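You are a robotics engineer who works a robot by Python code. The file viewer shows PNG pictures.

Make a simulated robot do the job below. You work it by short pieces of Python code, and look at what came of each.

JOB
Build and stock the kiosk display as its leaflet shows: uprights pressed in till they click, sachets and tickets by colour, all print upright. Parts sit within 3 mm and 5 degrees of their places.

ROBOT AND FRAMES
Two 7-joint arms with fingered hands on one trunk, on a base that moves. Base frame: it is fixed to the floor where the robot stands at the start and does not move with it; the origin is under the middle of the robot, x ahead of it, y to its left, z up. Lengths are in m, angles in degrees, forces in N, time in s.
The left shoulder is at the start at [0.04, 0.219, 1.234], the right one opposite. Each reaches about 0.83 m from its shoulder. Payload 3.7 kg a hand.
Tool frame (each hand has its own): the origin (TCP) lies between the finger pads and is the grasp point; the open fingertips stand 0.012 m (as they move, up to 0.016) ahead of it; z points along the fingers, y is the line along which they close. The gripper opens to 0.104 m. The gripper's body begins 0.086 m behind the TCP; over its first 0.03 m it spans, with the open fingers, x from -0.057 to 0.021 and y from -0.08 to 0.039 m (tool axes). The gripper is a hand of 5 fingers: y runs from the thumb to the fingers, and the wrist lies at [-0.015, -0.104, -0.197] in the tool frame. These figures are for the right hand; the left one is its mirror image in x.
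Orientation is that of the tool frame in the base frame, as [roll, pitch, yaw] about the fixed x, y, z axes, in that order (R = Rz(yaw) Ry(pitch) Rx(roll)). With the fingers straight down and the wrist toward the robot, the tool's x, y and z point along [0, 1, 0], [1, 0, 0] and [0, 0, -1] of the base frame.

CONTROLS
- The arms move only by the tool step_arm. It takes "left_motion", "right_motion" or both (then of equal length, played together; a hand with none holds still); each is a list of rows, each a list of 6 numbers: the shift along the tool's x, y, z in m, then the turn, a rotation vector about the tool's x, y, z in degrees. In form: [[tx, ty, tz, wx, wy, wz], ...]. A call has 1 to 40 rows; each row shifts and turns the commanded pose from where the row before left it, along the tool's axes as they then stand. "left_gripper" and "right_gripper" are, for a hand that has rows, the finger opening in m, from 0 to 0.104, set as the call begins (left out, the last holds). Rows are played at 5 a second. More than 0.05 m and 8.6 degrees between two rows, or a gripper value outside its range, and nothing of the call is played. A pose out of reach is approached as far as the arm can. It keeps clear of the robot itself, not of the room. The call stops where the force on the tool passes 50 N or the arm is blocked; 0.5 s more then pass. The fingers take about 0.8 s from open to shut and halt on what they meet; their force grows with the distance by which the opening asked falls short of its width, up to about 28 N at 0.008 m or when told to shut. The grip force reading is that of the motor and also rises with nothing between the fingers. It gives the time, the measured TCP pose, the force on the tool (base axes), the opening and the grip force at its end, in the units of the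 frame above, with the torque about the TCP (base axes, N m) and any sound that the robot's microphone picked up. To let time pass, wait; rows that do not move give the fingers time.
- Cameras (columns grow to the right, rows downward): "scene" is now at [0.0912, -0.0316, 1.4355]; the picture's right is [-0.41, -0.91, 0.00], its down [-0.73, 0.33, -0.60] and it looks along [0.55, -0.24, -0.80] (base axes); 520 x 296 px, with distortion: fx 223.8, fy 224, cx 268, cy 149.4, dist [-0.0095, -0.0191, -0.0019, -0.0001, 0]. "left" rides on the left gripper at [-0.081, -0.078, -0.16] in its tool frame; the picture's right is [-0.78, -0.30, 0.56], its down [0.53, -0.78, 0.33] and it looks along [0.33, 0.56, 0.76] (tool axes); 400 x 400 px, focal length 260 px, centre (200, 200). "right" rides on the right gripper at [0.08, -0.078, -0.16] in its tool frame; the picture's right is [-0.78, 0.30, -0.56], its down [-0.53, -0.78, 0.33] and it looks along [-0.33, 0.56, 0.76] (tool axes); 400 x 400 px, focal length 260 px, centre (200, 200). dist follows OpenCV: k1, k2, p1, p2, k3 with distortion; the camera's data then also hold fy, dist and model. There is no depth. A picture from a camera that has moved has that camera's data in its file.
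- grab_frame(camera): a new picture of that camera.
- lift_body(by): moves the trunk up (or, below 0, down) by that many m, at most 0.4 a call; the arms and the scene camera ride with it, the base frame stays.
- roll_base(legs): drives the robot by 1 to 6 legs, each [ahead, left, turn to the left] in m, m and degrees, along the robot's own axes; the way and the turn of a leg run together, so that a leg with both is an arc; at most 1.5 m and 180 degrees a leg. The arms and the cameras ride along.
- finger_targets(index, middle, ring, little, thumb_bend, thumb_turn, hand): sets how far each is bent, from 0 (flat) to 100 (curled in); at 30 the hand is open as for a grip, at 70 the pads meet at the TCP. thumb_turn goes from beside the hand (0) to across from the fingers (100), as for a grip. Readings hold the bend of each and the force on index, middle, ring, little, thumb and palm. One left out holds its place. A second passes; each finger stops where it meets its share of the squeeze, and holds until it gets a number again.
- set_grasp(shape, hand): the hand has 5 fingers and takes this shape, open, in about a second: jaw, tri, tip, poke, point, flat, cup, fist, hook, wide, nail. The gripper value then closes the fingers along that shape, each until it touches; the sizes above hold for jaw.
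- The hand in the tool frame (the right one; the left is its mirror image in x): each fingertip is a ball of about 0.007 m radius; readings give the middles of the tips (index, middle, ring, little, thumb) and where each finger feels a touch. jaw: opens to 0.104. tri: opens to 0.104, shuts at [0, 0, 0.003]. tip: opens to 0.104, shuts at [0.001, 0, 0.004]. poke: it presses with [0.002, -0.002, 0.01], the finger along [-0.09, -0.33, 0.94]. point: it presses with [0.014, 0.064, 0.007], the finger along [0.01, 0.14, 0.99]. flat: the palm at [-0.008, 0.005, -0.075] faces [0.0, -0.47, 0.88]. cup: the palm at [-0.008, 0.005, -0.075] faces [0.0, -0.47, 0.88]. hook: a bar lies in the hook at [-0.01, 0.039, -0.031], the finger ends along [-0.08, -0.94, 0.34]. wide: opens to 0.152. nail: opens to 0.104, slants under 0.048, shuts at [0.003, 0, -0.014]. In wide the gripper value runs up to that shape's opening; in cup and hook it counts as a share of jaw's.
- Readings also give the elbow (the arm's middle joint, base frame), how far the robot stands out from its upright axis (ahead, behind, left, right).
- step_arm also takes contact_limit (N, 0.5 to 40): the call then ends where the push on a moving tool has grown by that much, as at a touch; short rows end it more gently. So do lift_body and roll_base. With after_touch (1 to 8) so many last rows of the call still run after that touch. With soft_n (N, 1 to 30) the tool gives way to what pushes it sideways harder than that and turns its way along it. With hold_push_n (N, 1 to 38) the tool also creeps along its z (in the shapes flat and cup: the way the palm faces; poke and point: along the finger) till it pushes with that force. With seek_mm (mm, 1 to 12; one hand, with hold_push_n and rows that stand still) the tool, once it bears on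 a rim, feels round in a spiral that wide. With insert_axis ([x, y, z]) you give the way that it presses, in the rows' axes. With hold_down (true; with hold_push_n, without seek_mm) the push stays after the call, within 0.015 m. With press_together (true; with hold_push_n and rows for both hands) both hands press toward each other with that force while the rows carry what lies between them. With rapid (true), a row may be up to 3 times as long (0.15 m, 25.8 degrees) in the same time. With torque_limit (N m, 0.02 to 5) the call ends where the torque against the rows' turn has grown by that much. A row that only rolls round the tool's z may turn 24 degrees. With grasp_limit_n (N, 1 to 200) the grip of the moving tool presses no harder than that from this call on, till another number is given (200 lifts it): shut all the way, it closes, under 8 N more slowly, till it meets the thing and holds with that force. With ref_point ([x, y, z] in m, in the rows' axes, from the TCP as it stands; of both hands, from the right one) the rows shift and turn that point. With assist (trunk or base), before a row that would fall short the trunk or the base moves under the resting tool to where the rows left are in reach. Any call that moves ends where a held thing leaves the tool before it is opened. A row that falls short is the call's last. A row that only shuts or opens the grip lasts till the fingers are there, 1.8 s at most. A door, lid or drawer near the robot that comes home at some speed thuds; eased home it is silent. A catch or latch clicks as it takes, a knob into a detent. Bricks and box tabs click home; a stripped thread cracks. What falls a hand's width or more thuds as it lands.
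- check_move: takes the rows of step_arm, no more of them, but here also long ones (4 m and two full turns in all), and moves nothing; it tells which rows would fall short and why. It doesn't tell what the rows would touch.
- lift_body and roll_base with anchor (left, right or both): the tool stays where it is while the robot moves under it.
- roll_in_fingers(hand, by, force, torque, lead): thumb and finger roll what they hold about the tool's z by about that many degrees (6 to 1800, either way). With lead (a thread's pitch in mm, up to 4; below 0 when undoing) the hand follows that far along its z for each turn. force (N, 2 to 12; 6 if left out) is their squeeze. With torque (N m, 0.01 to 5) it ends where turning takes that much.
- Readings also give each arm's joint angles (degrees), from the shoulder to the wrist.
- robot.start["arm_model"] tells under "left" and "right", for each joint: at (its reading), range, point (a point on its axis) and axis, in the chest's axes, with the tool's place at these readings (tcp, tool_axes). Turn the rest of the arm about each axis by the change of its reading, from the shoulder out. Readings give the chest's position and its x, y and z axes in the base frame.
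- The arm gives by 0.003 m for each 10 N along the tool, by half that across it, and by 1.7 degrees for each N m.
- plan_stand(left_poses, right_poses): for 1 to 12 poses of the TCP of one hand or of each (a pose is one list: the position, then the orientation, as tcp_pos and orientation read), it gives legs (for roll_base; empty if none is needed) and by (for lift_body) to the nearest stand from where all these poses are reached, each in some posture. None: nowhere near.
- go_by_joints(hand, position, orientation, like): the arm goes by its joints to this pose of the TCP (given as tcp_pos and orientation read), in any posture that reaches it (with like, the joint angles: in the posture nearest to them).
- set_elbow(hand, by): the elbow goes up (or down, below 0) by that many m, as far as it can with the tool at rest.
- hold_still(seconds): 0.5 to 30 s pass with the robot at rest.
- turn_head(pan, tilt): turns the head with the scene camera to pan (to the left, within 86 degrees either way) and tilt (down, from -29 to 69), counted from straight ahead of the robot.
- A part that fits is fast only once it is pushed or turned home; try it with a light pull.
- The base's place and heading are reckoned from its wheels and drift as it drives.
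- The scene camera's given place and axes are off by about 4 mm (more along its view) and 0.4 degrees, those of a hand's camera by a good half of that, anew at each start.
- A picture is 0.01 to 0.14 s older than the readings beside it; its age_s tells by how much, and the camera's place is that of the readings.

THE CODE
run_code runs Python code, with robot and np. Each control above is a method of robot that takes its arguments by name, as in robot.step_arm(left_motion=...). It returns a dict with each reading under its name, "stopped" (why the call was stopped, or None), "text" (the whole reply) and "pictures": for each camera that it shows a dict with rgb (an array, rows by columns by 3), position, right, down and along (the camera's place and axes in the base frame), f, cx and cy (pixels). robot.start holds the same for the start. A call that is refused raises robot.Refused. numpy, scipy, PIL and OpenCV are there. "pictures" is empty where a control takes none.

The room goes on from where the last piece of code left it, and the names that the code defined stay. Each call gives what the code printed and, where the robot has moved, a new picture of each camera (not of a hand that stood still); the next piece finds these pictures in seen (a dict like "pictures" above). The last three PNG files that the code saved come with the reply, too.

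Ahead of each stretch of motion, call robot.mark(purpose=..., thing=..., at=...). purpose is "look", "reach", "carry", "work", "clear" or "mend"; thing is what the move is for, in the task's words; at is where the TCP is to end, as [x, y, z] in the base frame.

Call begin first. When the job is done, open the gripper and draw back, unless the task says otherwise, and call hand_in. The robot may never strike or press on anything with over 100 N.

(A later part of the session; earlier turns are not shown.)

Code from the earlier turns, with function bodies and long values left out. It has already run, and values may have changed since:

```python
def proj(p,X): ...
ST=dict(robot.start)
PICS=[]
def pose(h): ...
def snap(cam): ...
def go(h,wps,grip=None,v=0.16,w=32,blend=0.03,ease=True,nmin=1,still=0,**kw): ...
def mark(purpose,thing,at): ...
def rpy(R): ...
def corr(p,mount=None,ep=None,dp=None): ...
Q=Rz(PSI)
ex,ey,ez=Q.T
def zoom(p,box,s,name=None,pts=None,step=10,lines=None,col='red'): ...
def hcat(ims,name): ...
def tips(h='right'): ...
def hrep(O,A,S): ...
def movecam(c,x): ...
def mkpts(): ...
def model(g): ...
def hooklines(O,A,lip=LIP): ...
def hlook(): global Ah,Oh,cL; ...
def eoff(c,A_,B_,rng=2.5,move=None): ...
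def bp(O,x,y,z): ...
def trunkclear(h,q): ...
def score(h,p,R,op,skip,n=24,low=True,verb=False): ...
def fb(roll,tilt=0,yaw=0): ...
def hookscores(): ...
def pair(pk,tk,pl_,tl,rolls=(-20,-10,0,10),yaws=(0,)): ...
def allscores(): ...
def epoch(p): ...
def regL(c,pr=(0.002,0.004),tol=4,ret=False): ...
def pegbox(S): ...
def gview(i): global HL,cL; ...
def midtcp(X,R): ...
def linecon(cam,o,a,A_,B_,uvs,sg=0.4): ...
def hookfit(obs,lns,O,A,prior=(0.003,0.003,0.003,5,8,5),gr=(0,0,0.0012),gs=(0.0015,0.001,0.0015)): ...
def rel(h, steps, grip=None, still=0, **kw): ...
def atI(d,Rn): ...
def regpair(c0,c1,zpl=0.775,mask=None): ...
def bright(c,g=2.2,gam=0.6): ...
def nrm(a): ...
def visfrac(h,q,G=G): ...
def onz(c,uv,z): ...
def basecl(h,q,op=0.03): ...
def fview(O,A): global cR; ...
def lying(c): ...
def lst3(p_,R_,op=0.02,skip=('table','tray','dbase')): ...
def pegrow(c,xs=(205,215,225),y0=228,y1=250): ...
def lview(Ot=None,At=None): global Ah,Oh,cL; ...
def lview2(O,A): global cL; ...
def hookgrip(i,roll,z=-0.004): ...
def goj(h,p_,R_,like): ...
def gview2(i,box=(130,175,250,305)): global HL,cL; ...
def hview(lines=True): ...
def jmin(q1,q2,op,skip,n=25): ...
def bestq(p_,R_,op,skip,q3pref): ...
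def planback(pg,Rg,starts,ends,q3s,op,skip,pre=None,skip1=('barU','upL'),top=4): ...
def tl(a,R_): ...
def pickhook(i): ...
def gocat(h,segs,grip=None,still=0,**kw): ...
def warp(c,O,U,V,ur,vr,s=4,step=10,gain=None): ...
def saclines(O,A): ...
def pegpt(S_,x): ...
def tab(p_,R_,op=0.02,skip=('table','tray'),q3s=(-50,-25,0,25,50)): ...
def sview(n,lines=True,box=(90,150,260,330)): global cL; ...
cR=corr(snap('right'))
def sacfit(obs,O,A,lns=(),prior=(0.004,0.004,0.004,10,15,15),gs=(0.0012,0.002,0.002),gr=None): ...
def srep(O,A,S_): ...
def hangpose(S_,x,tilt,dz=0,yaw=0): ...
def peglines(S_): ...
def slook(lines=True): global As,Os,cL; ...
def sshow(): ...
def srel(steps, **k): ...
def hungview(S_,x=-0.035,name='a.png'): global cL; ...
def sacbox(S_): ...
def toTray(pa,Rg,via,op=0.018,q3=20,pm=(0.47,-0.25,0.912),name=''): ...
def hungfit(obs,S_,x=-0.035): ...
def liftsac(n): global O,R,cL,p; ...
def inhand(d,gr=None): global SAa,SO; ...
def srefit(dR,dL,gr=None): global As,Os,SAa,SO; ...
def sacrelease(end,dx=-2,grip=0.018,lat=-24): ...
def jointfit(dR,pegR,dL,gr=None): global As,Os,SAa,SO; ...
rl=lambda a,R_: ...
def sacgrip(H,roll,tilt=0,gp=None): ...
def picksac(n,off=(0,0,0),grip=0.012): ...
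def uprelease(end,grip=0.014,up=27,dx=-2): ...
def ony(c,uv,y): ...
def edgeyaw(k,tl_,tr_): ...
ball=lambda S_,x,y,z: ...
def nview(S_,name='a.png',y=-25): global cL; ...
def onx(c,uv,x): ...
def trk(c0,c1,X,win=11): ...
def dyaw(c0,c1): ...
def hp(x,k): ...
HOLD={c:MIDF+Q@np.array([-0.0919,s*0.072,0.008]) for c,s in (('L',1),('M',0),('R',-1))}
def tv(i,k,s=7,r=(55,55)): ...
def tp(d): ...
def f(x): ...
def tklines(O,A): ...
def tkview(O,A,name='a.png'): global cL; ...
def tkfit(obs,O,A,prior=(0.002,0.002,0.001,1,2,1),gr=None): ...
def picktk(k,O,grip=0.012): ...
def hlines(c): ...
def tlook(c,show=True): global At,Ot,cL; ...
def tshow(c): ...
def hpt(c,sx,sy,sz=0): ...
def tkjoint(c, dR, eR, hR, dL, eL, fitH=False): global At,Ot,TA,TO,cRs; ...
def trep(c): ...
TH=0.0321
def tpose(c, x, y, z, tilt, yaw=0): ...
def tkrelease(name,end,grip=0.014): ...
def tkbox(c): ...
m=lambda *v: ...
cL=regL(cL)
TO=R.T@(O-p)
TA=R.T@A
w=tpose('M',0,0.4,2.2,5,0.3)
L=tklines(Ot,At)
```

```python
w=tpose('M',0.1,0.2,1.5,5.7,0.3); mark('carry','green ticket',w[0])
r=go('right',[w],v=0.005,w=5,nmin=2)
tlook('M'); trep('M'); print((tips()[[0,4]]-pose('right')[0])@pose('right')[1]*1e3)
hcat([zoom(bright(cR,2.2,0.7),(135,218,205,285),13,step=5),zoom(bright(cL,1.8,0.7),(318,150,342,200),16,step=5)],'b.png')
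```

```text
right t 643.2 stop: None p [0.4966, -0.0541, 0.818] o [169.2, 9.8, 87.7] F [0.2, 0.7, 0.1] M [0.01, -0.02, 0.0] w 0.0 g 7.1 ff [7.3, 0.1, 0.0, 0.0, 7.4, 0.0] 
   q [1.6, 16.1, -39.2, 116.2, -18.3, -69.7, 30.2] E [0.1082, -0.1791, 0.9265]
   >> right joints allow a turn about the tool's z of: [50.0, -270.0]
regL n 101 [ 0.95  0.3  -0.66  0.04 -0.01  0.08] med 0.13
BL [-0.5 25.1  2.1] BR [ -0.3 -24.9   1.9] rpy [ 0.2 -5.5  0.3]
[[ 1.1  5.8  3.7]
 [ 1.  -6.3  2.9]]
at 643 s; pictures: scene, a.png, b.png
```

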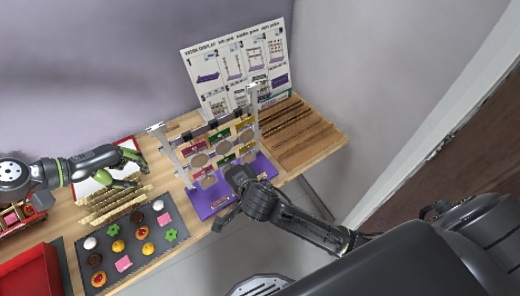

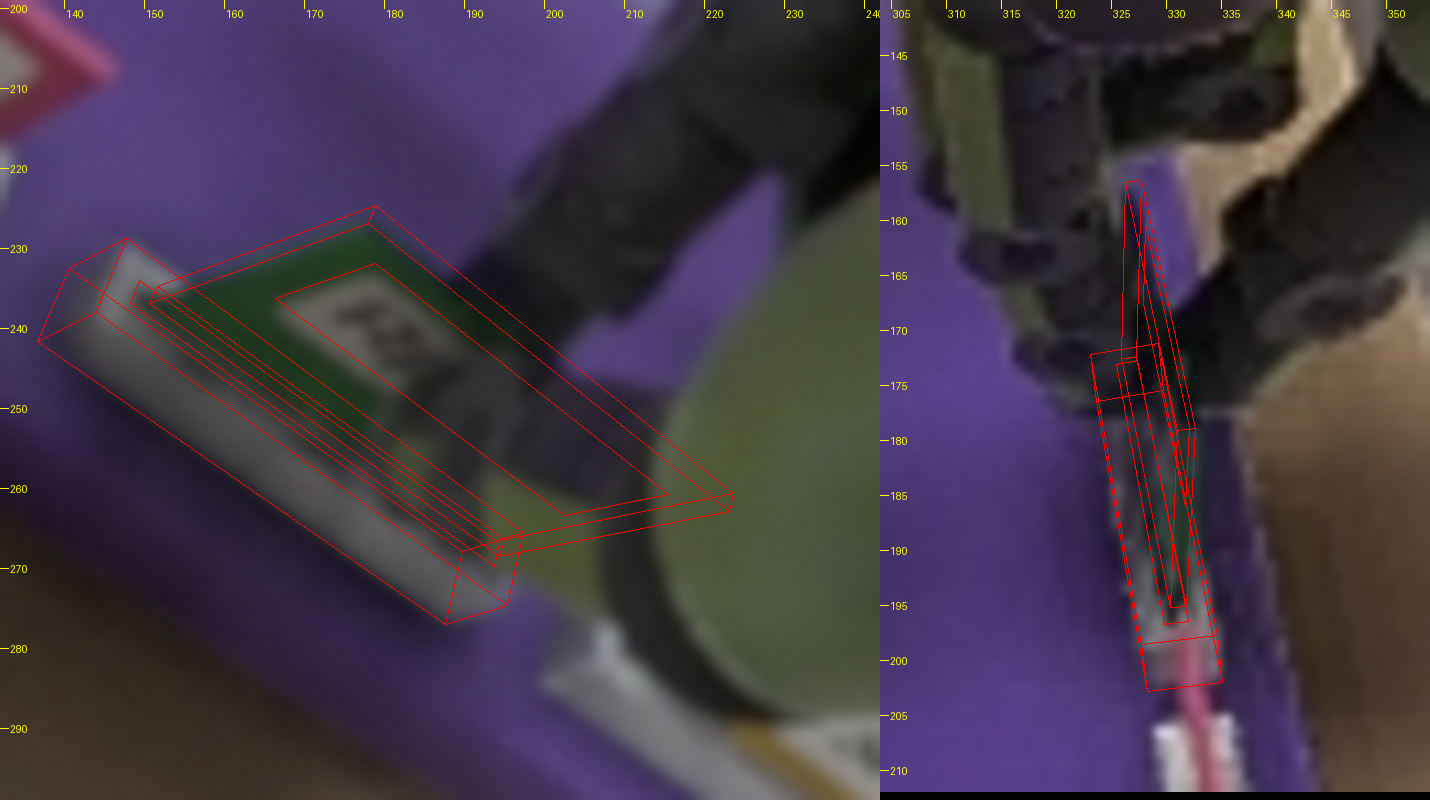

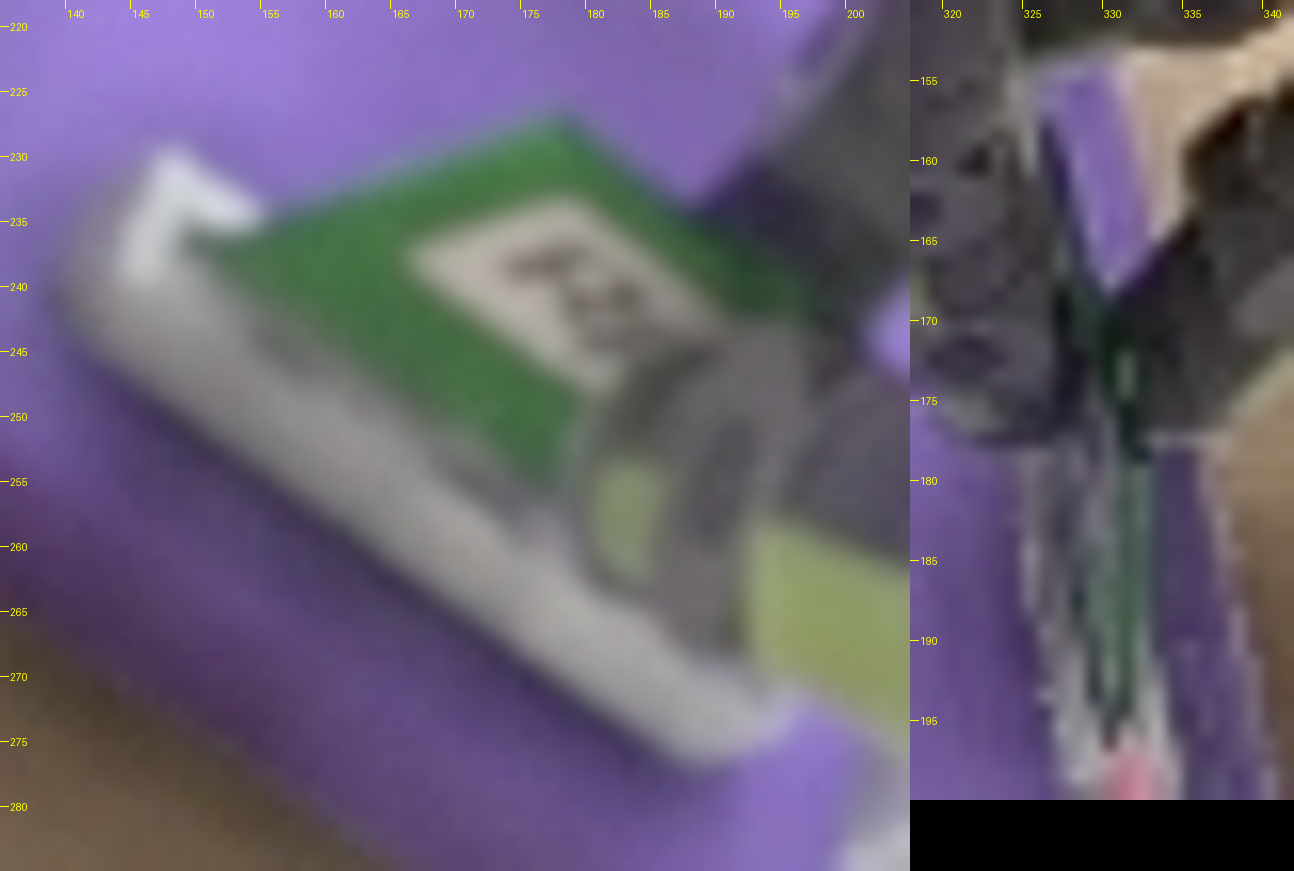

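```python
tkjoint('M',{'TL':(178.2,226.8),'lTL':(178.3,232.7),'lBL':(165.5,237.3),'fBL':(151,237.5)},[('TL','TR',(187,234)),('fBL','fBR',(176,256.3))],{('M',1,1):(148.3,228.5),('M',-1,1):(143.7,238.7),('M',-1,-1):(195.3,275),('M',-1,-1,1):(188,277.5)},{'TL':(332.3,179.5),'TR':(326.8,156.5),'BL':(331.4,195)},[])
b=(Ot+At@np.array([0,0,-TH])-HOLD['M'])@Q*1e3
if abs(b[0])<1.6 and abs(b[1])<1:
    mark('carry','green ticket',pose('right')[0]-[0,0,0.006])
    dy=0.3-b[1]
    r=rel('right',[[-b[0]+0.1,dy,-0.8],[-b[0]+0.2,dy,-2.5],[-b[0]+0.6,dy,-6.5]],v=0.005,blend=0.0003,contact_limit=3.5)
    tlook('M'); trep('M')
```

```text
[-0.5 -0.1  0.2  0.3  1.  -0.3 -1.2  0.7 -0.4 -0.5  0.6  0.2 -0.1  0.7  0.2  0.4 -0.9  1.   0.4 -0.6  0.3  0.1 -0.2 -0.4  0.2  0.4 -0.1] cam shift [0.1 0.2 0.2] dH 0.0
BL [-0.8 24.9  1.6] BR [ -0.3 -25.1   1.5] rpy [ 0.  -5.5  0.5]
right t 645.0 stop: stopped in row 7 (right hand): the force on the tool changed by as much as was asked; the commanded pose now lies on the row's line, as far along as the tool got p [0.4972, -0.0542, 0.8167] o [169.1, 9.7, 87.7] F [0.5, 0.4, 0.8] M [0.0, -0.01, 0.01] w 0.0 g 7.7 ff [7.4, 0.0, 0.1, 0.0, 7.5, 0.0] 
   q [1.8, 16.0, -39.1, 115.7, -18.3, -69.4, 30.2] E [0.1074, -0.1782, 0.9257]
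   >> right joints allow a turn about the tool's z of: [50.0, -270.0]
   >> stopped in row 7 (right hand): the force on the tool changed by as much as was asked; the commanded pose now lies on the row's line, as far along as the tool got
regL n 100 [ 0.96  0.44 -0.84  0.03 -0.04  0.05] med 0.11
BL [-0.1 24.9  0.3] BR [  0.3 -25.1   0.2] rpy [ 0.1 -5.6  0.5]
at 645 s; pictures: scene, a.png, b.png
```

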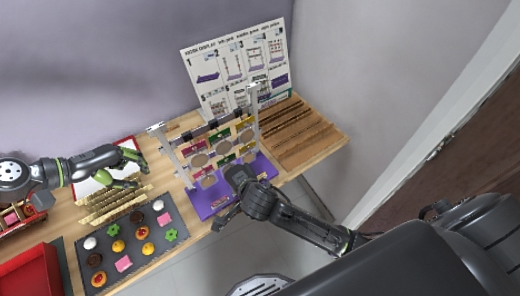

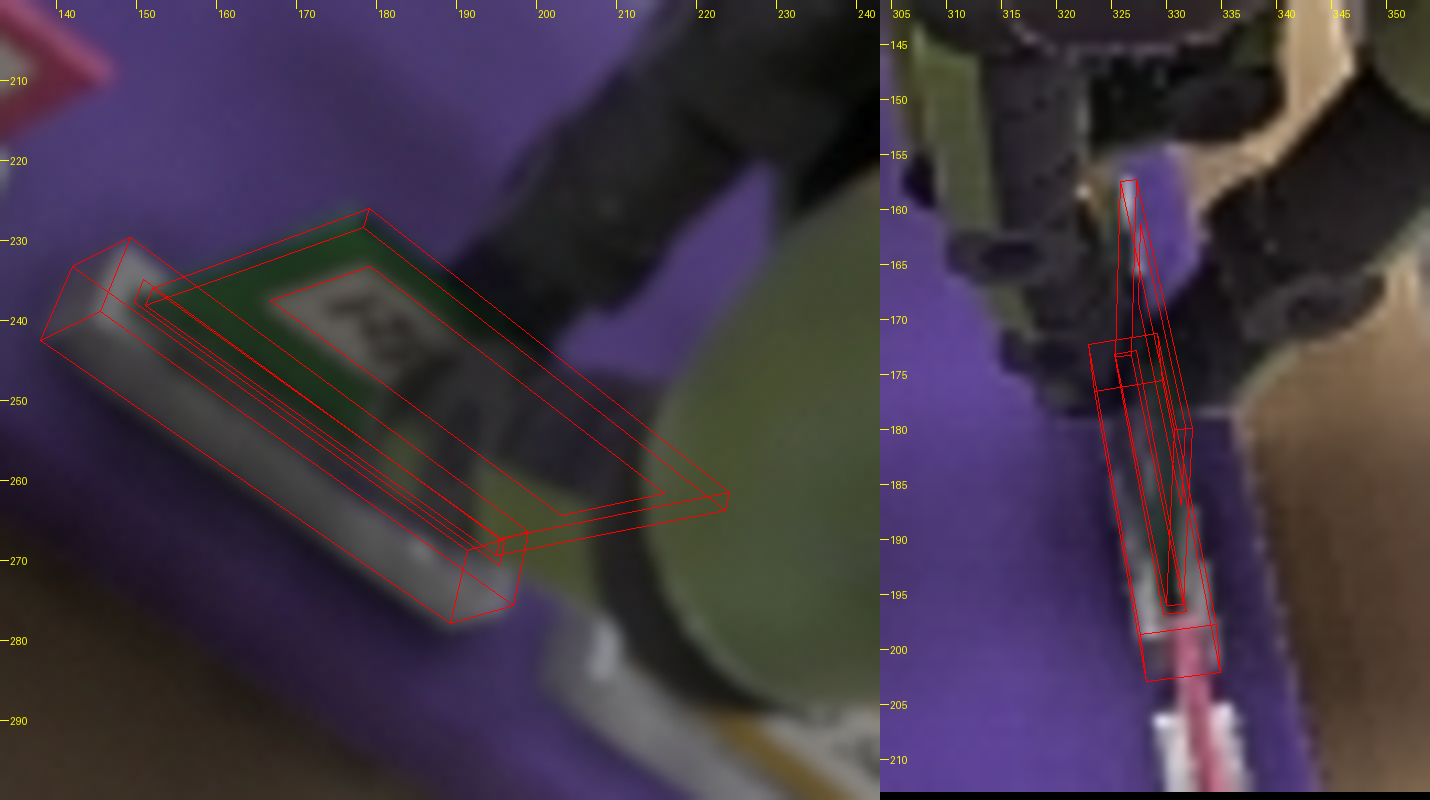

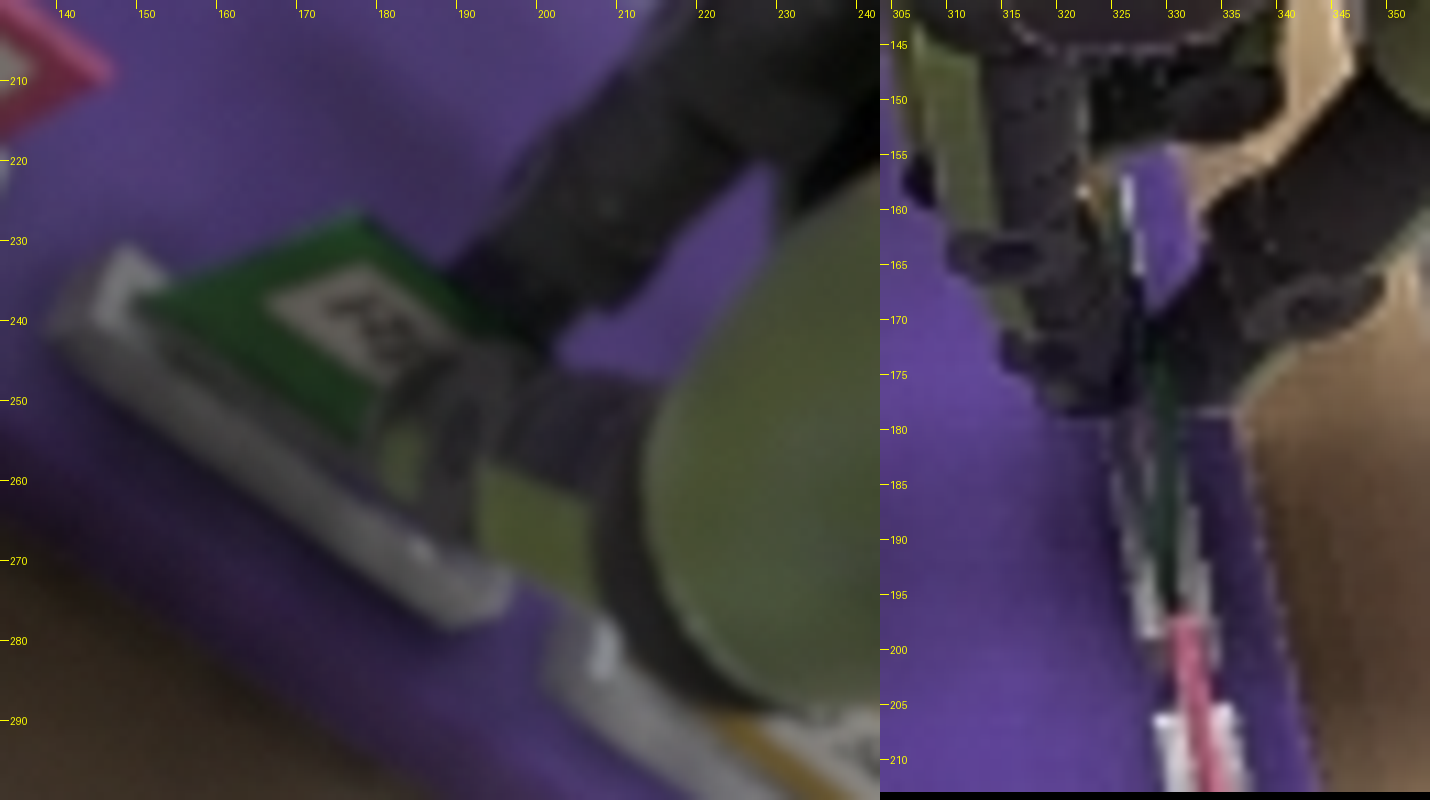

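```python
def avg(cam,n=8):
    c=corr(snap(cam)); im=[c['rgb'].astype(float)]+[robot.grab_frame(camera=cam)['pictures'][cam]['rgb'].astype(float) for _ in range(n-1)]
    c=dict(c); c['rgb']=np.mean(im,0).round().astype(np.uint8); print('frame sd',np.std(im,0).mean().round(2)); return c
aR=avg('right'); aL=regL(avg('left'))
hcat([zoom(bright(aR,2.4,0.7),(135,218,205,285),13,step=5),zoom(bright(aL,2.2,0.7),(318,150,342,200),17,step=5)],'a.png')
hcat([zoom(bright(aR,2.4,0.7),(135,218,205,285),13,step=5,lines=hlines('M')),zoom(bright(aL,2.2,0.7),(318,150,342,200),17,step=5,lines=hlines('M'))],'b.png')
print((tips()[[0,4]]-pose('right')[0])@pose('right')[1]*1e3, ST['right_touch'])
c=corr(PICS[536]); zoom(bright(c,1.6,0.8),(62,278,100,312),28,'c.png',step=5)
```

```text
frame sd 3.3
frame sd 4.05
regL n 101 [ 0.96  0.44 -0.82  0.04 -0.04  0.06] med 0.11
[[ 1.1  5.8  3.7]
 [ 1.  -6.3  2.9]] [[0.0011, 0.0009, 0.0039], None, None, None, [0.0008, -0.0016, 0.0037]]
at 645 s; pictures: a.png, b.png, c.png
```

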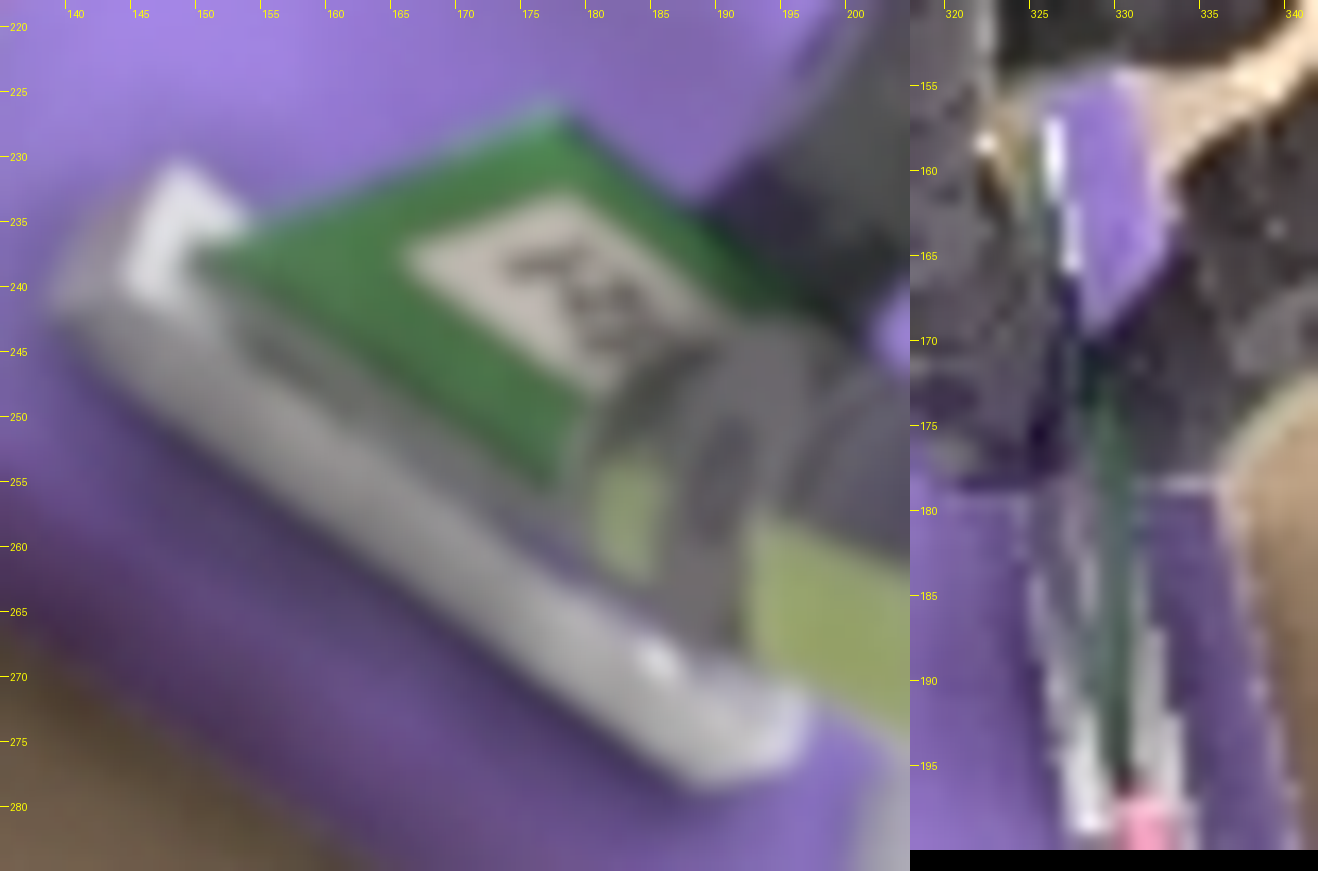

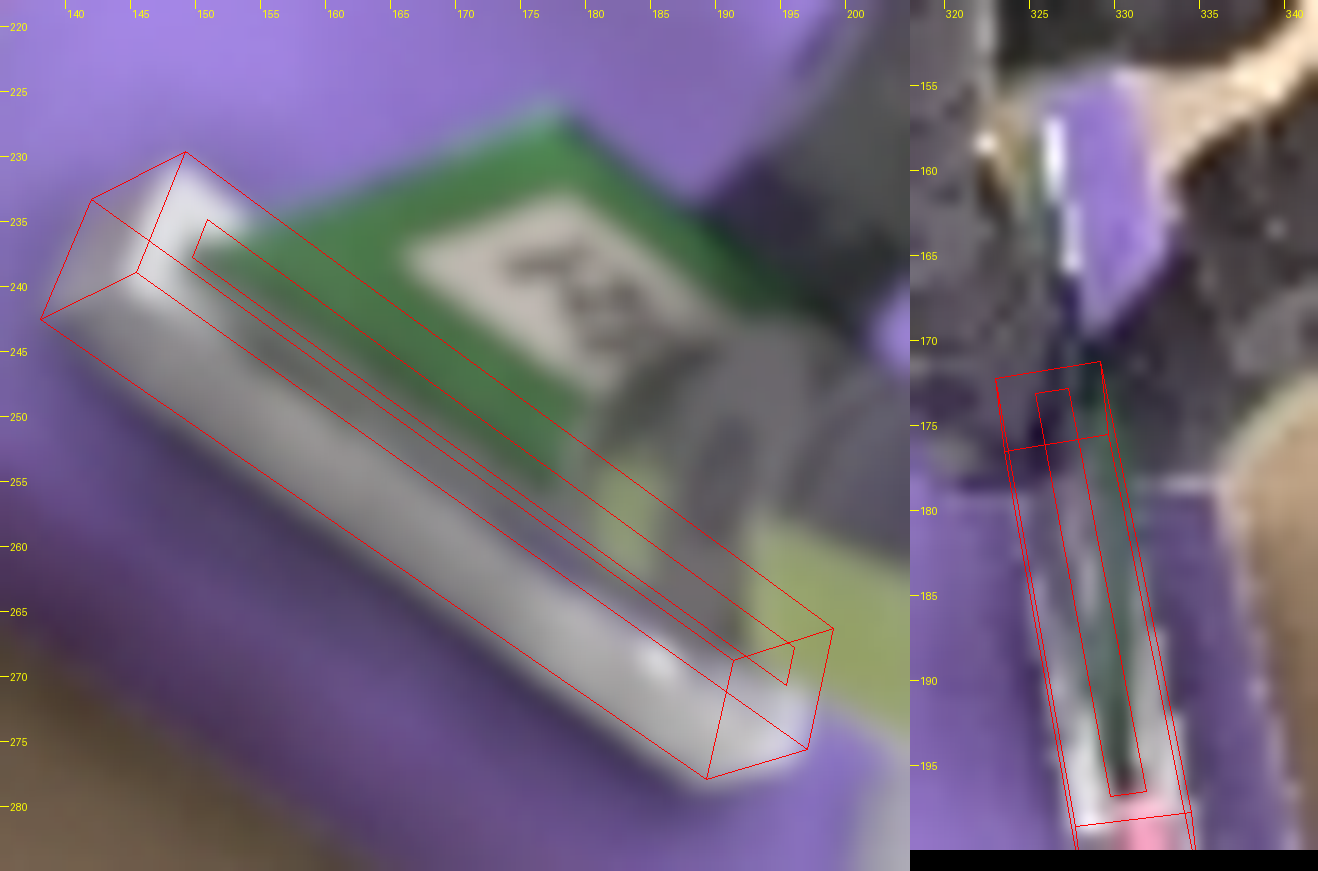

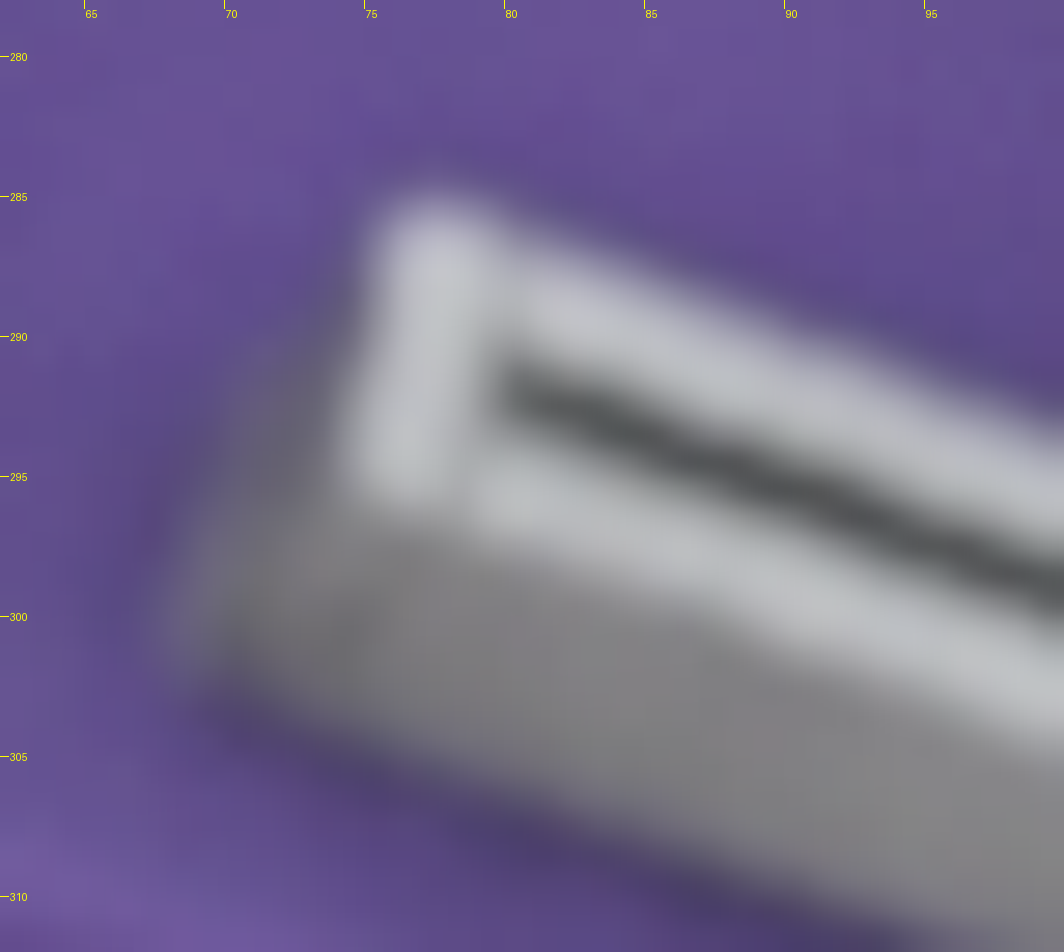

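```python
cR,cL=aR,aL
tkjoint('M',{'TL':(177.5,226.5),'lTL':(177.8,232.5),'lBL':(165.3,237.3),'fBL':(149.7,238)},[('TL','TR',(187,233.7)),('fBL','fBR',(176,255.7)),('fBL','fBR',(160,245))],{('M',1,1):(148.8,229.8),('M',-1,1):(144.3,240),('M',-1,-1):(196.7,276.3),('M',-1,-1,1):(188.7,279)},{'TL':(330.5,180.5),'TR':(325.2,157.7),'BL':(330,195.7)},[])
```

```text
[-0.3 -0.1  0.2  0.1  0.6 -0.5  0.5  0.2  0.4  0.1  0.1  0.3  0.4  1.4 -0.1 -0.2  0.1 -1.   0.8  0.1 -0.6 -0.4  0.4  0.2 -0.4 -0.4 -0.1  0. ] cam shift [ 1.  -0.5  0.1] dH 0.0
BL [ 0.7 25.1 -0.1] BR [  1.9 -24.9   0.2] rpy [-0.4 -5.   1.4]
at 645 s; pictures: none, as the robot has not moved
```

```python
T=tips(); mark('mend','green ticket',pose('right')[0]-ex*0.0012)
r=rel('right',[[-1.2,0,0,0,0,-1.2]],piv=(T[0]+T[4])/2,v=0.0015,w=2,still=2)
def tlook2(c):
    global cL,cR,Ot,At
    cR=avg('right',5); cL=regL(avg('left',5)); p,R=pose('right'); Ot=p+R@TO; At=R@TA; trep(c)
    hcat([zoom(bright(cR,2.4,0.7),(135,218,205,285),13,step=5),zoom(bright(cL,2.2,0.7),(318,150,342,200),17,step=5)],'a.png')
tlook2('M')
```

```text
right t 647.0 stop: None p [0.4939, -0.0546, 0.816] o [168.9, 10.1, 86.6] F [-0.4, 0.6, 0.4] M [-0.01, 0.03, 0.03] w 0.0 g 7.1 ff [7.7, 0.1, 0.0, 0.0, 7.6, 0.0] 
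   q [0.9, 15.6, -39.3, 116.1, -20.3, -69.9, 30.9] E [0.104, -0.1743, 0.9264]
   >> right joints allow a turn about the tool's z of: [50.0, -270.0]
frame sd 2.12
frame sd 2.02
regL n 99 [ 0.93  0.38 -0.71  0.04 -0.02  0.07] med 0.10
BL [-2.  24.3 -1. ] BR [ -1.7 -25.7  -0.3] rpy [-0.8 -5.2  0.4]
at 647 s; pictures: scene, right, a.png
```

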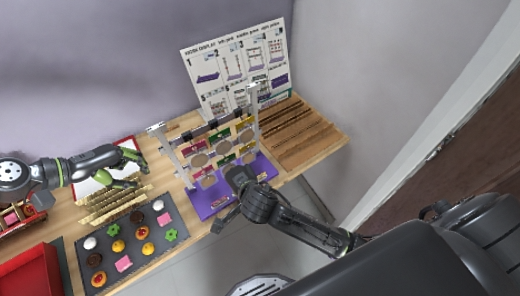

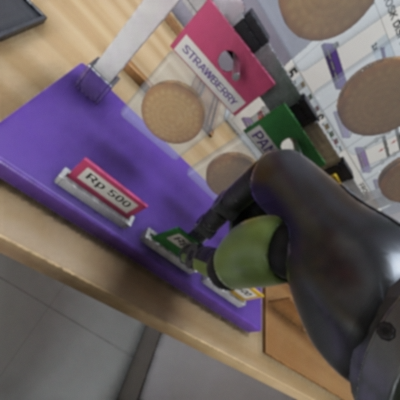

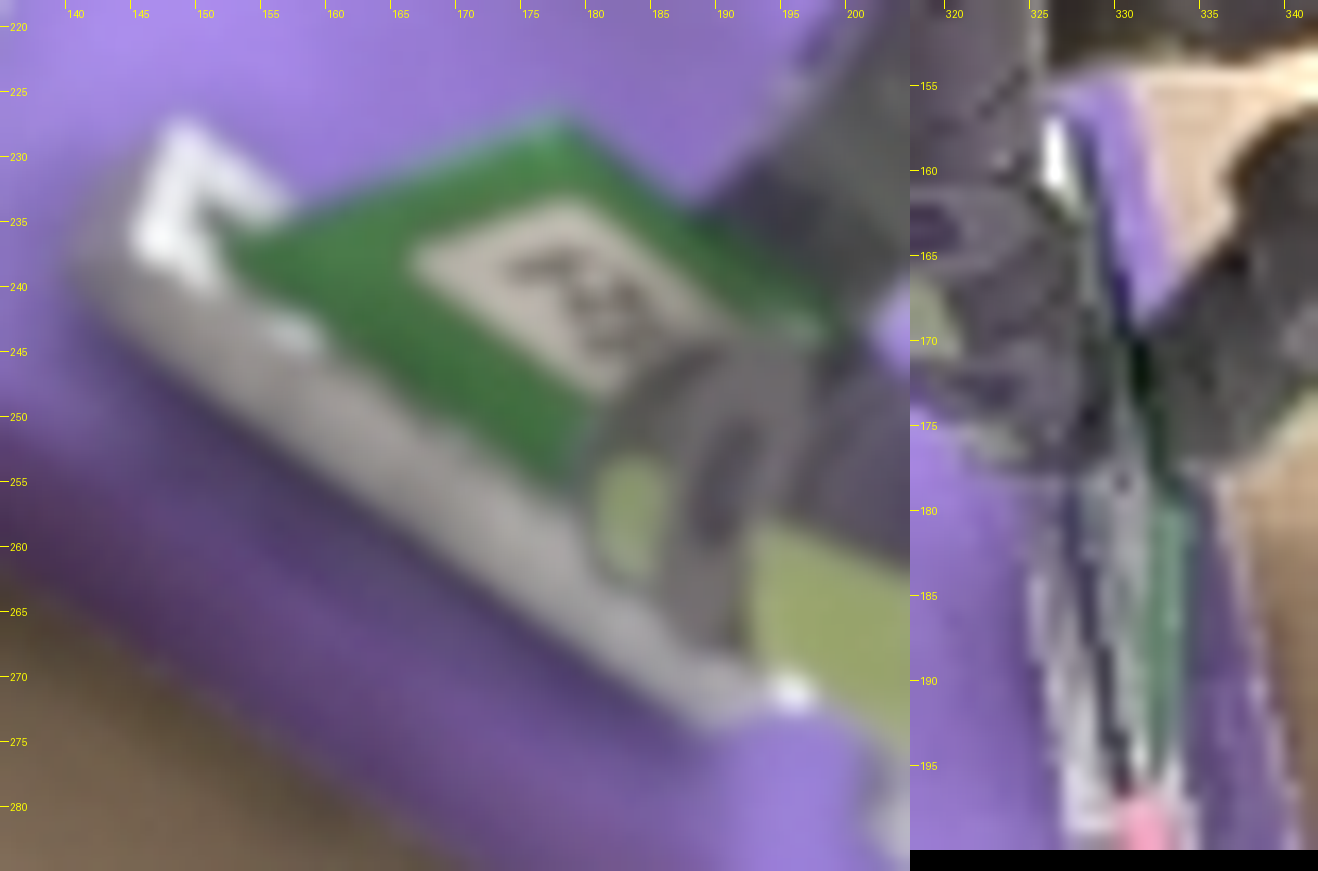

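```python
tkjoint('M',{'TL':(178,226.8),'lTL':(178.5,232.7),'lBL':(166,237.7),'fBL':(151,238.3)},[('TL','TR',(187,233.7)),('fBL','fBR',(176,256.3))],{('M',1,1):(149,226.3),('M',-1,1):(144.5,236.7),('M',-1,-1):(196.5,272),('M',-1,-1,1):(189,275)},{'TL':(333.3,179.5),'TR':(328,156),'BL':(332.7,194.7)},[])
```

```text
[-0.1 -0.1  0.2  0.4  0.6 -0.2 -0.7  0.9 -0.1  0.   0.8  0.6 -0.2  1.   0.3  0.5 -1.   1.1  0.5 -0.7 -0.2  0.3 -0.4 -0.9 -0.   0.2 -0.5] cam shift [ 0.9 -0.1  0.6] dH 0.0
BL [-2.6 23.9  0.4] BR [ -2.6 -26.1   1.4] rpy [-1.1 -4.9  0.1]
at 647 s; pictures: none, as the robot has not moved
```

```python
b=Ot+At@np.array([0,0,-TH]); mark('mend','green ticket',pose('right')[0]+ex*0.002)
r=rel('right',[[1.6,1.0,0.1,0.8,0,0]],piv=b,v=0.002,w=2,still=1)
tlook2('M')
```

```text
right t 648.7 stop: None p [0.4969, -0.0529, 0.8164] o [168.8, 9.0, 86.1] F [0.1, 0.0, -0.1] M [0.01, 0.02, 0.0] w 0.0 g 7.9 ff [7.6, 0.0, 0.0, 0.0, 7.6, 0.0] 
   q [1.1, 15.1, -38.8, 115.8, -19.7, -69.7, 31.3] E [0.1059, -0.1729, 0.9246]
   >> right joints allow a turn about the tool's z of: [40.0, -270.0]
frame sd 4.03
frame sd 3.77
regL n 101 [ 0.92  0.38 -0.67  0.04 -0.02  0.07] med 0.12
BL [ 0.6 26.1  1.3] BR [  0.2 -23.9   1.3] rpy [-0.  -5.  -0.5]
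at 649 s; pictures: scene, a.png
```

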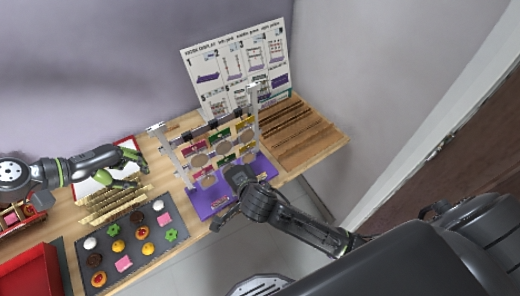

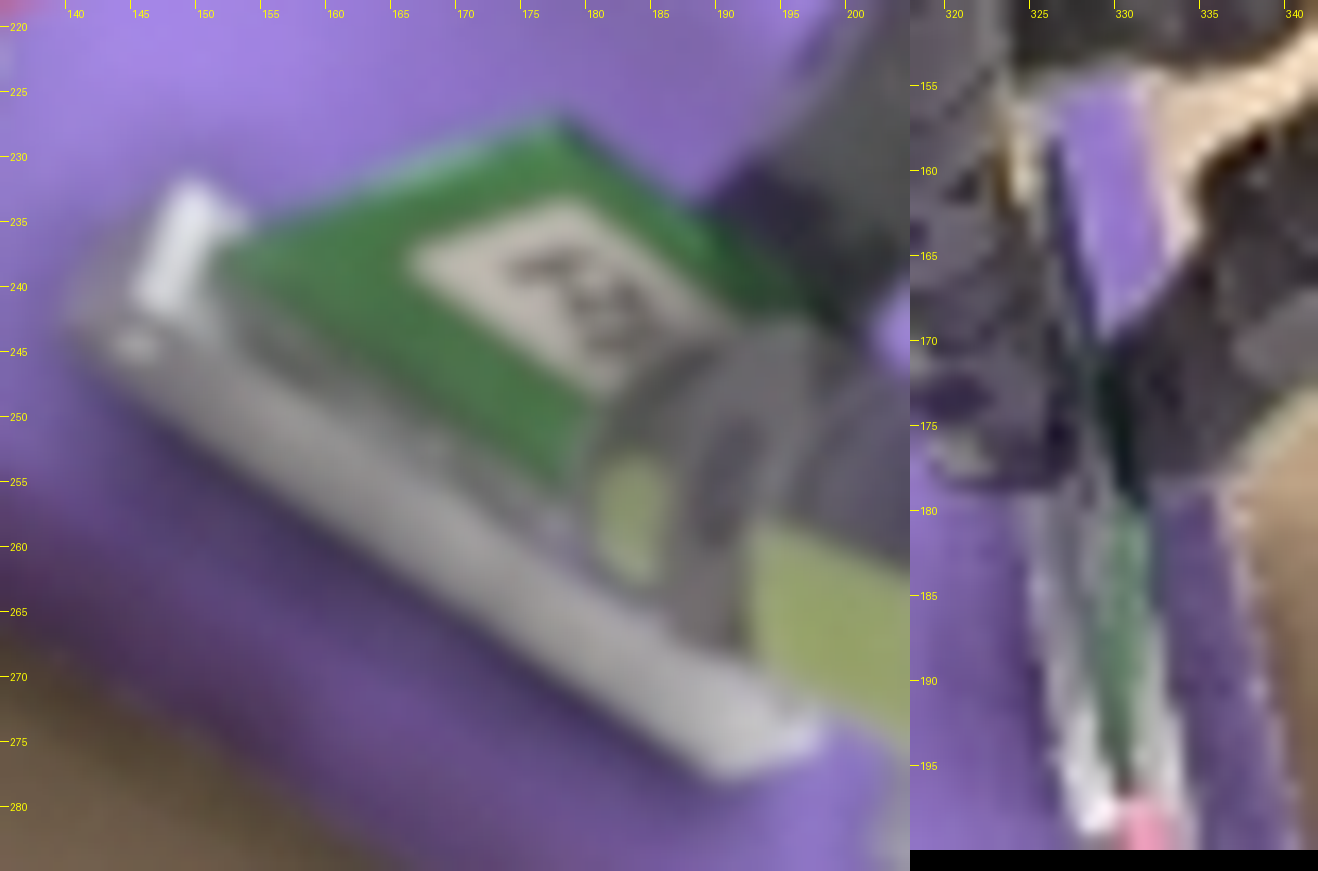

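```python
tkjoint('M',{'TL':(178,226.8),'lTL':(178.5,232.7),'lBL':(166,237.7),'fBL':(150.7,238.3)},[('TL','TR',(187,233.7)),('fBL','fBR',(176,256.3))],{('M',1,1):(149.5,231),('M',-1,1):(145,241.3),('M',-1,-1):(198,275.5),('M',-1,-1,1):(190.5,278.5)},{'TL':(331,180.3),'TR':(326.2,157.7),'BL':(330.2,195.7)},[])
```

```text
[ 0.  -0.   0.1  0.4  0.4 -0.4 -0.4  0.5 -0.3  0.2  0.7  0.1  0.3  1.4  0.1  0.5 -1.3  0.8  0.4 -0.5 -0.1  0.4 -0.2 -0.7 -0.1  0.5 -0.3] cam shift [ 0.8 -0.1  0.3] dH 0.0
BL [ 0.6 25.8  0.5] BR [  0.3 -24.2   0.3] rpy [ 0.3 -5.  -0.4]
at 649 s; pictures: none, as the robot has not moved
```

```python
mark('carry','green ticket',pose('right')[0]-[0,0,0.002])
r=rel('right',[[0,-0.1,-1.8]],v=0.003,still=3)
tlook2('M')
```

```text
right t 650.6 stop: None p [0.4955, -0.0535, 0.8134] o [168.9, 9.1, 86.1] F [0.1, 0.1, -0.6] M [-0.03, 0.02, -0.02] w 0.0 g 7.4 ff [7.4, 0.1, 0.1, 0.0, 7.6, 0.0] 
   q [1.0, 15.2, -38.8, 115.6, -19.7, -69.4, 31.4] E [0.1052, -0.1712, 0.9239]
   >> right joints allow a turn about the tool's z of: [40.0, -270.0]
frame sd 4.28
frame sd 5.88
regL n 101 [ 0.94  0.4  -0.72  0.03 -0.01  0.07] med 0.09
BL [-0.8 25.1 -2.5] BR [ -1.2 -24.9  -2.7] rpy [ 0.2 -4.9 -0.4]
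at 651 s; pictures: scene, a.png
```

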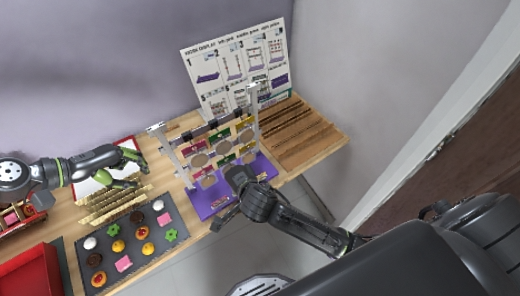

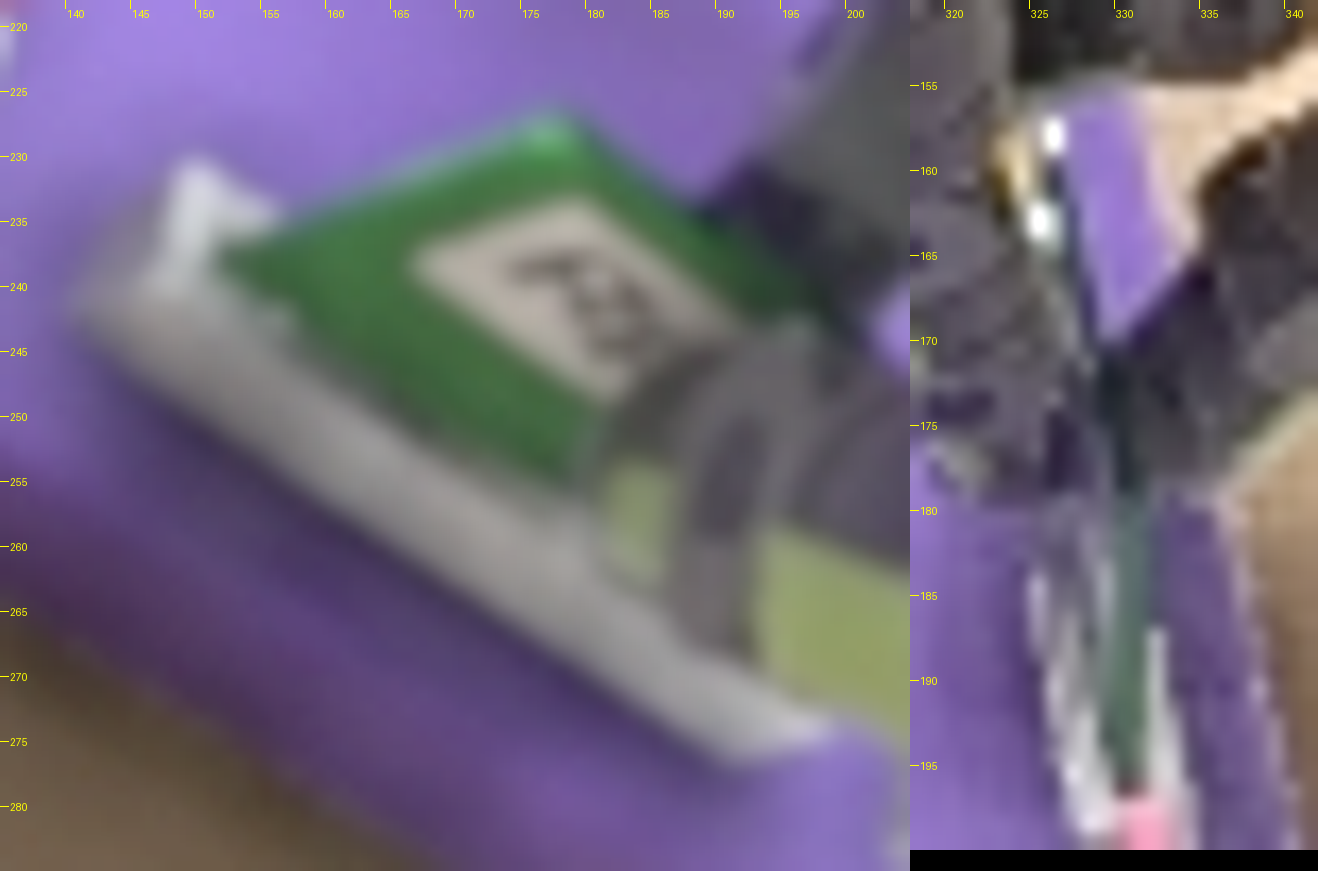

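```python
T=tips(); mark('carry','green ticket',pose('right')[0]-[0,0,0.008])
r=rel('right',[[0.1,0,-2.5],[1.0,0,-8.5,0,-1.2,0]],piv=(T[0]+T[4])/2,v=0.007,w=4,blend=0.001,contact_limit=3.5)
cR=avg('right',3); cL=regL(avg('left',3)); Og=HOLD['M']+[0,0,TH-0.0098]; L=tklines(Og,Q)
hcat([zoom(bright(cR,2.2,0.7),(135,215,205,285),11,step=5,lines=L),zoom(bright(cL,2,0.7),(318,150,342,205),14,step=5,lines=L[:12]),zoom(bright(cL,2,0.7),(318,150,342,205),14,step=5),zoom(cL,(290,110,320,170),10,step=10)],'a.png')
```

```text
right t 652.9 stop: None p [0.498, -0.0526, 0.8066] o [167.5, 8.9, 86.4] F [-0.8, -0.5, 1.3] M [-0.02, -0.01, -0.01] w 0.0 g 7.2 ff [7.8, 0.0, 0.0, 0.0, 8.5, 0.0] 
   q [0.3, 15.6, -38.9, 114.1, -20.9, -66.1, 32.6] E [0.1038, -0.1735, 0.9256]
   >> right joints allow a turn about the tool's z of: [40.0, -270.0]
frame sd 2.83
frame sd 2.95
regL n 101 [ 0.93  0.3  -0.62  0.04 -0.02  0.07] med 0.09
at 653 s; pictures: scene, right, a.png
```

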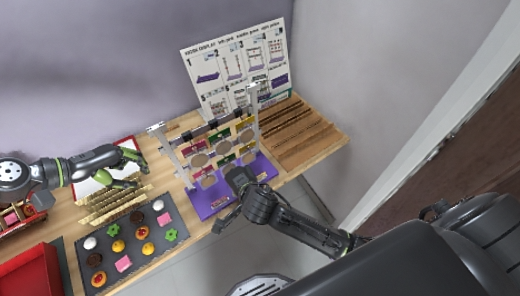

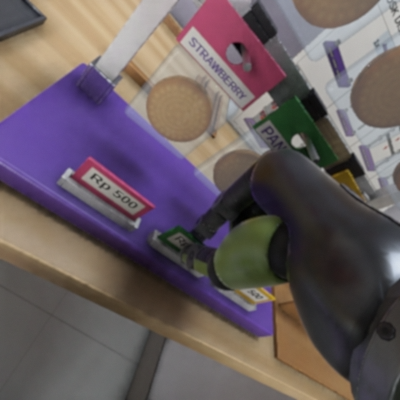

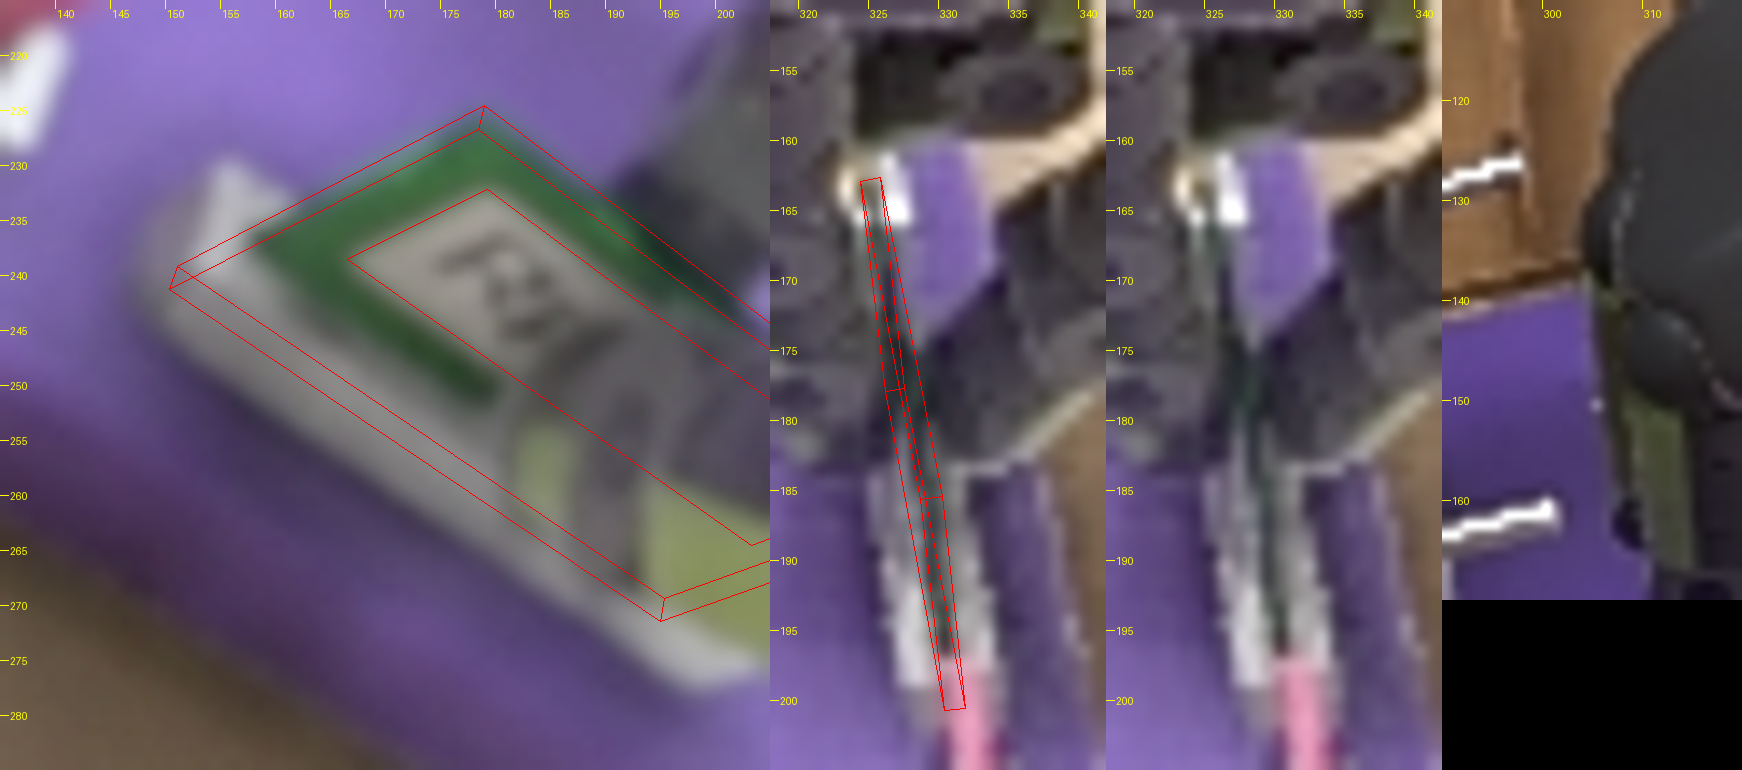

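```python
rc=[(i,c['t']) for i,c in enumerate(PICS) if c['cam']=='right' and c['t']>580]; print(rc)
ix={t:i for i,t in rc}
HL=np.array([0.768,-0.265,0.79]); HR=np.array([0.76,-0.497,0.79])
def hv(t,X,s=7,r=(38,38)):
    c=corr(PICS[ix[t]]); u=proj(c,X).round().astype(int); u=np.clip(u,r,400-np.array(r))
    return zoom(bright(c,1.4,0.85),(u[0]-r[0],u[1]-r[1],u[0]+r[0],u[1]+r[1]),s,step=10)
hcat([hv(582.2,HL),hv(598.6,HL),hv(601.9,HL)],'a.png'); hcat([hv(585.3,HR),hv(624.0,HR),hv(627.6,HR)],'b.png')
zoom(bright(corr(PICS[ix[624.0]]),1.4,0.85),(20,0,260,180),6,'c.png',step=10)
```

```text
[(539, 582.2), (542, 585.3), (545, 589.0), (548, 590.2), (551, 591.8), (554, 593.4), (557, 596.7), (560, 598.6), (563, 601.9), (566, 606.7), (569, 608.0), (572, 609.9), (575, 611.5), (578, 613.0), (581, 615.2), (584, 616.0), (587, 620.6), (590, 624.0), (593, 627.6), (596, 633.1), (599, 634.4), (602, 635.2), (605, 637.0), (608, 639.3), (611, 640.6), (614, 642.1), (617, 643.2), (620, 645.0), (621, 645.0), (623, 647.0), (625, 648.7), (627, 650.6), (629, 652.9)]
at 653 s; pictures: a.png, b.png, c.png
```

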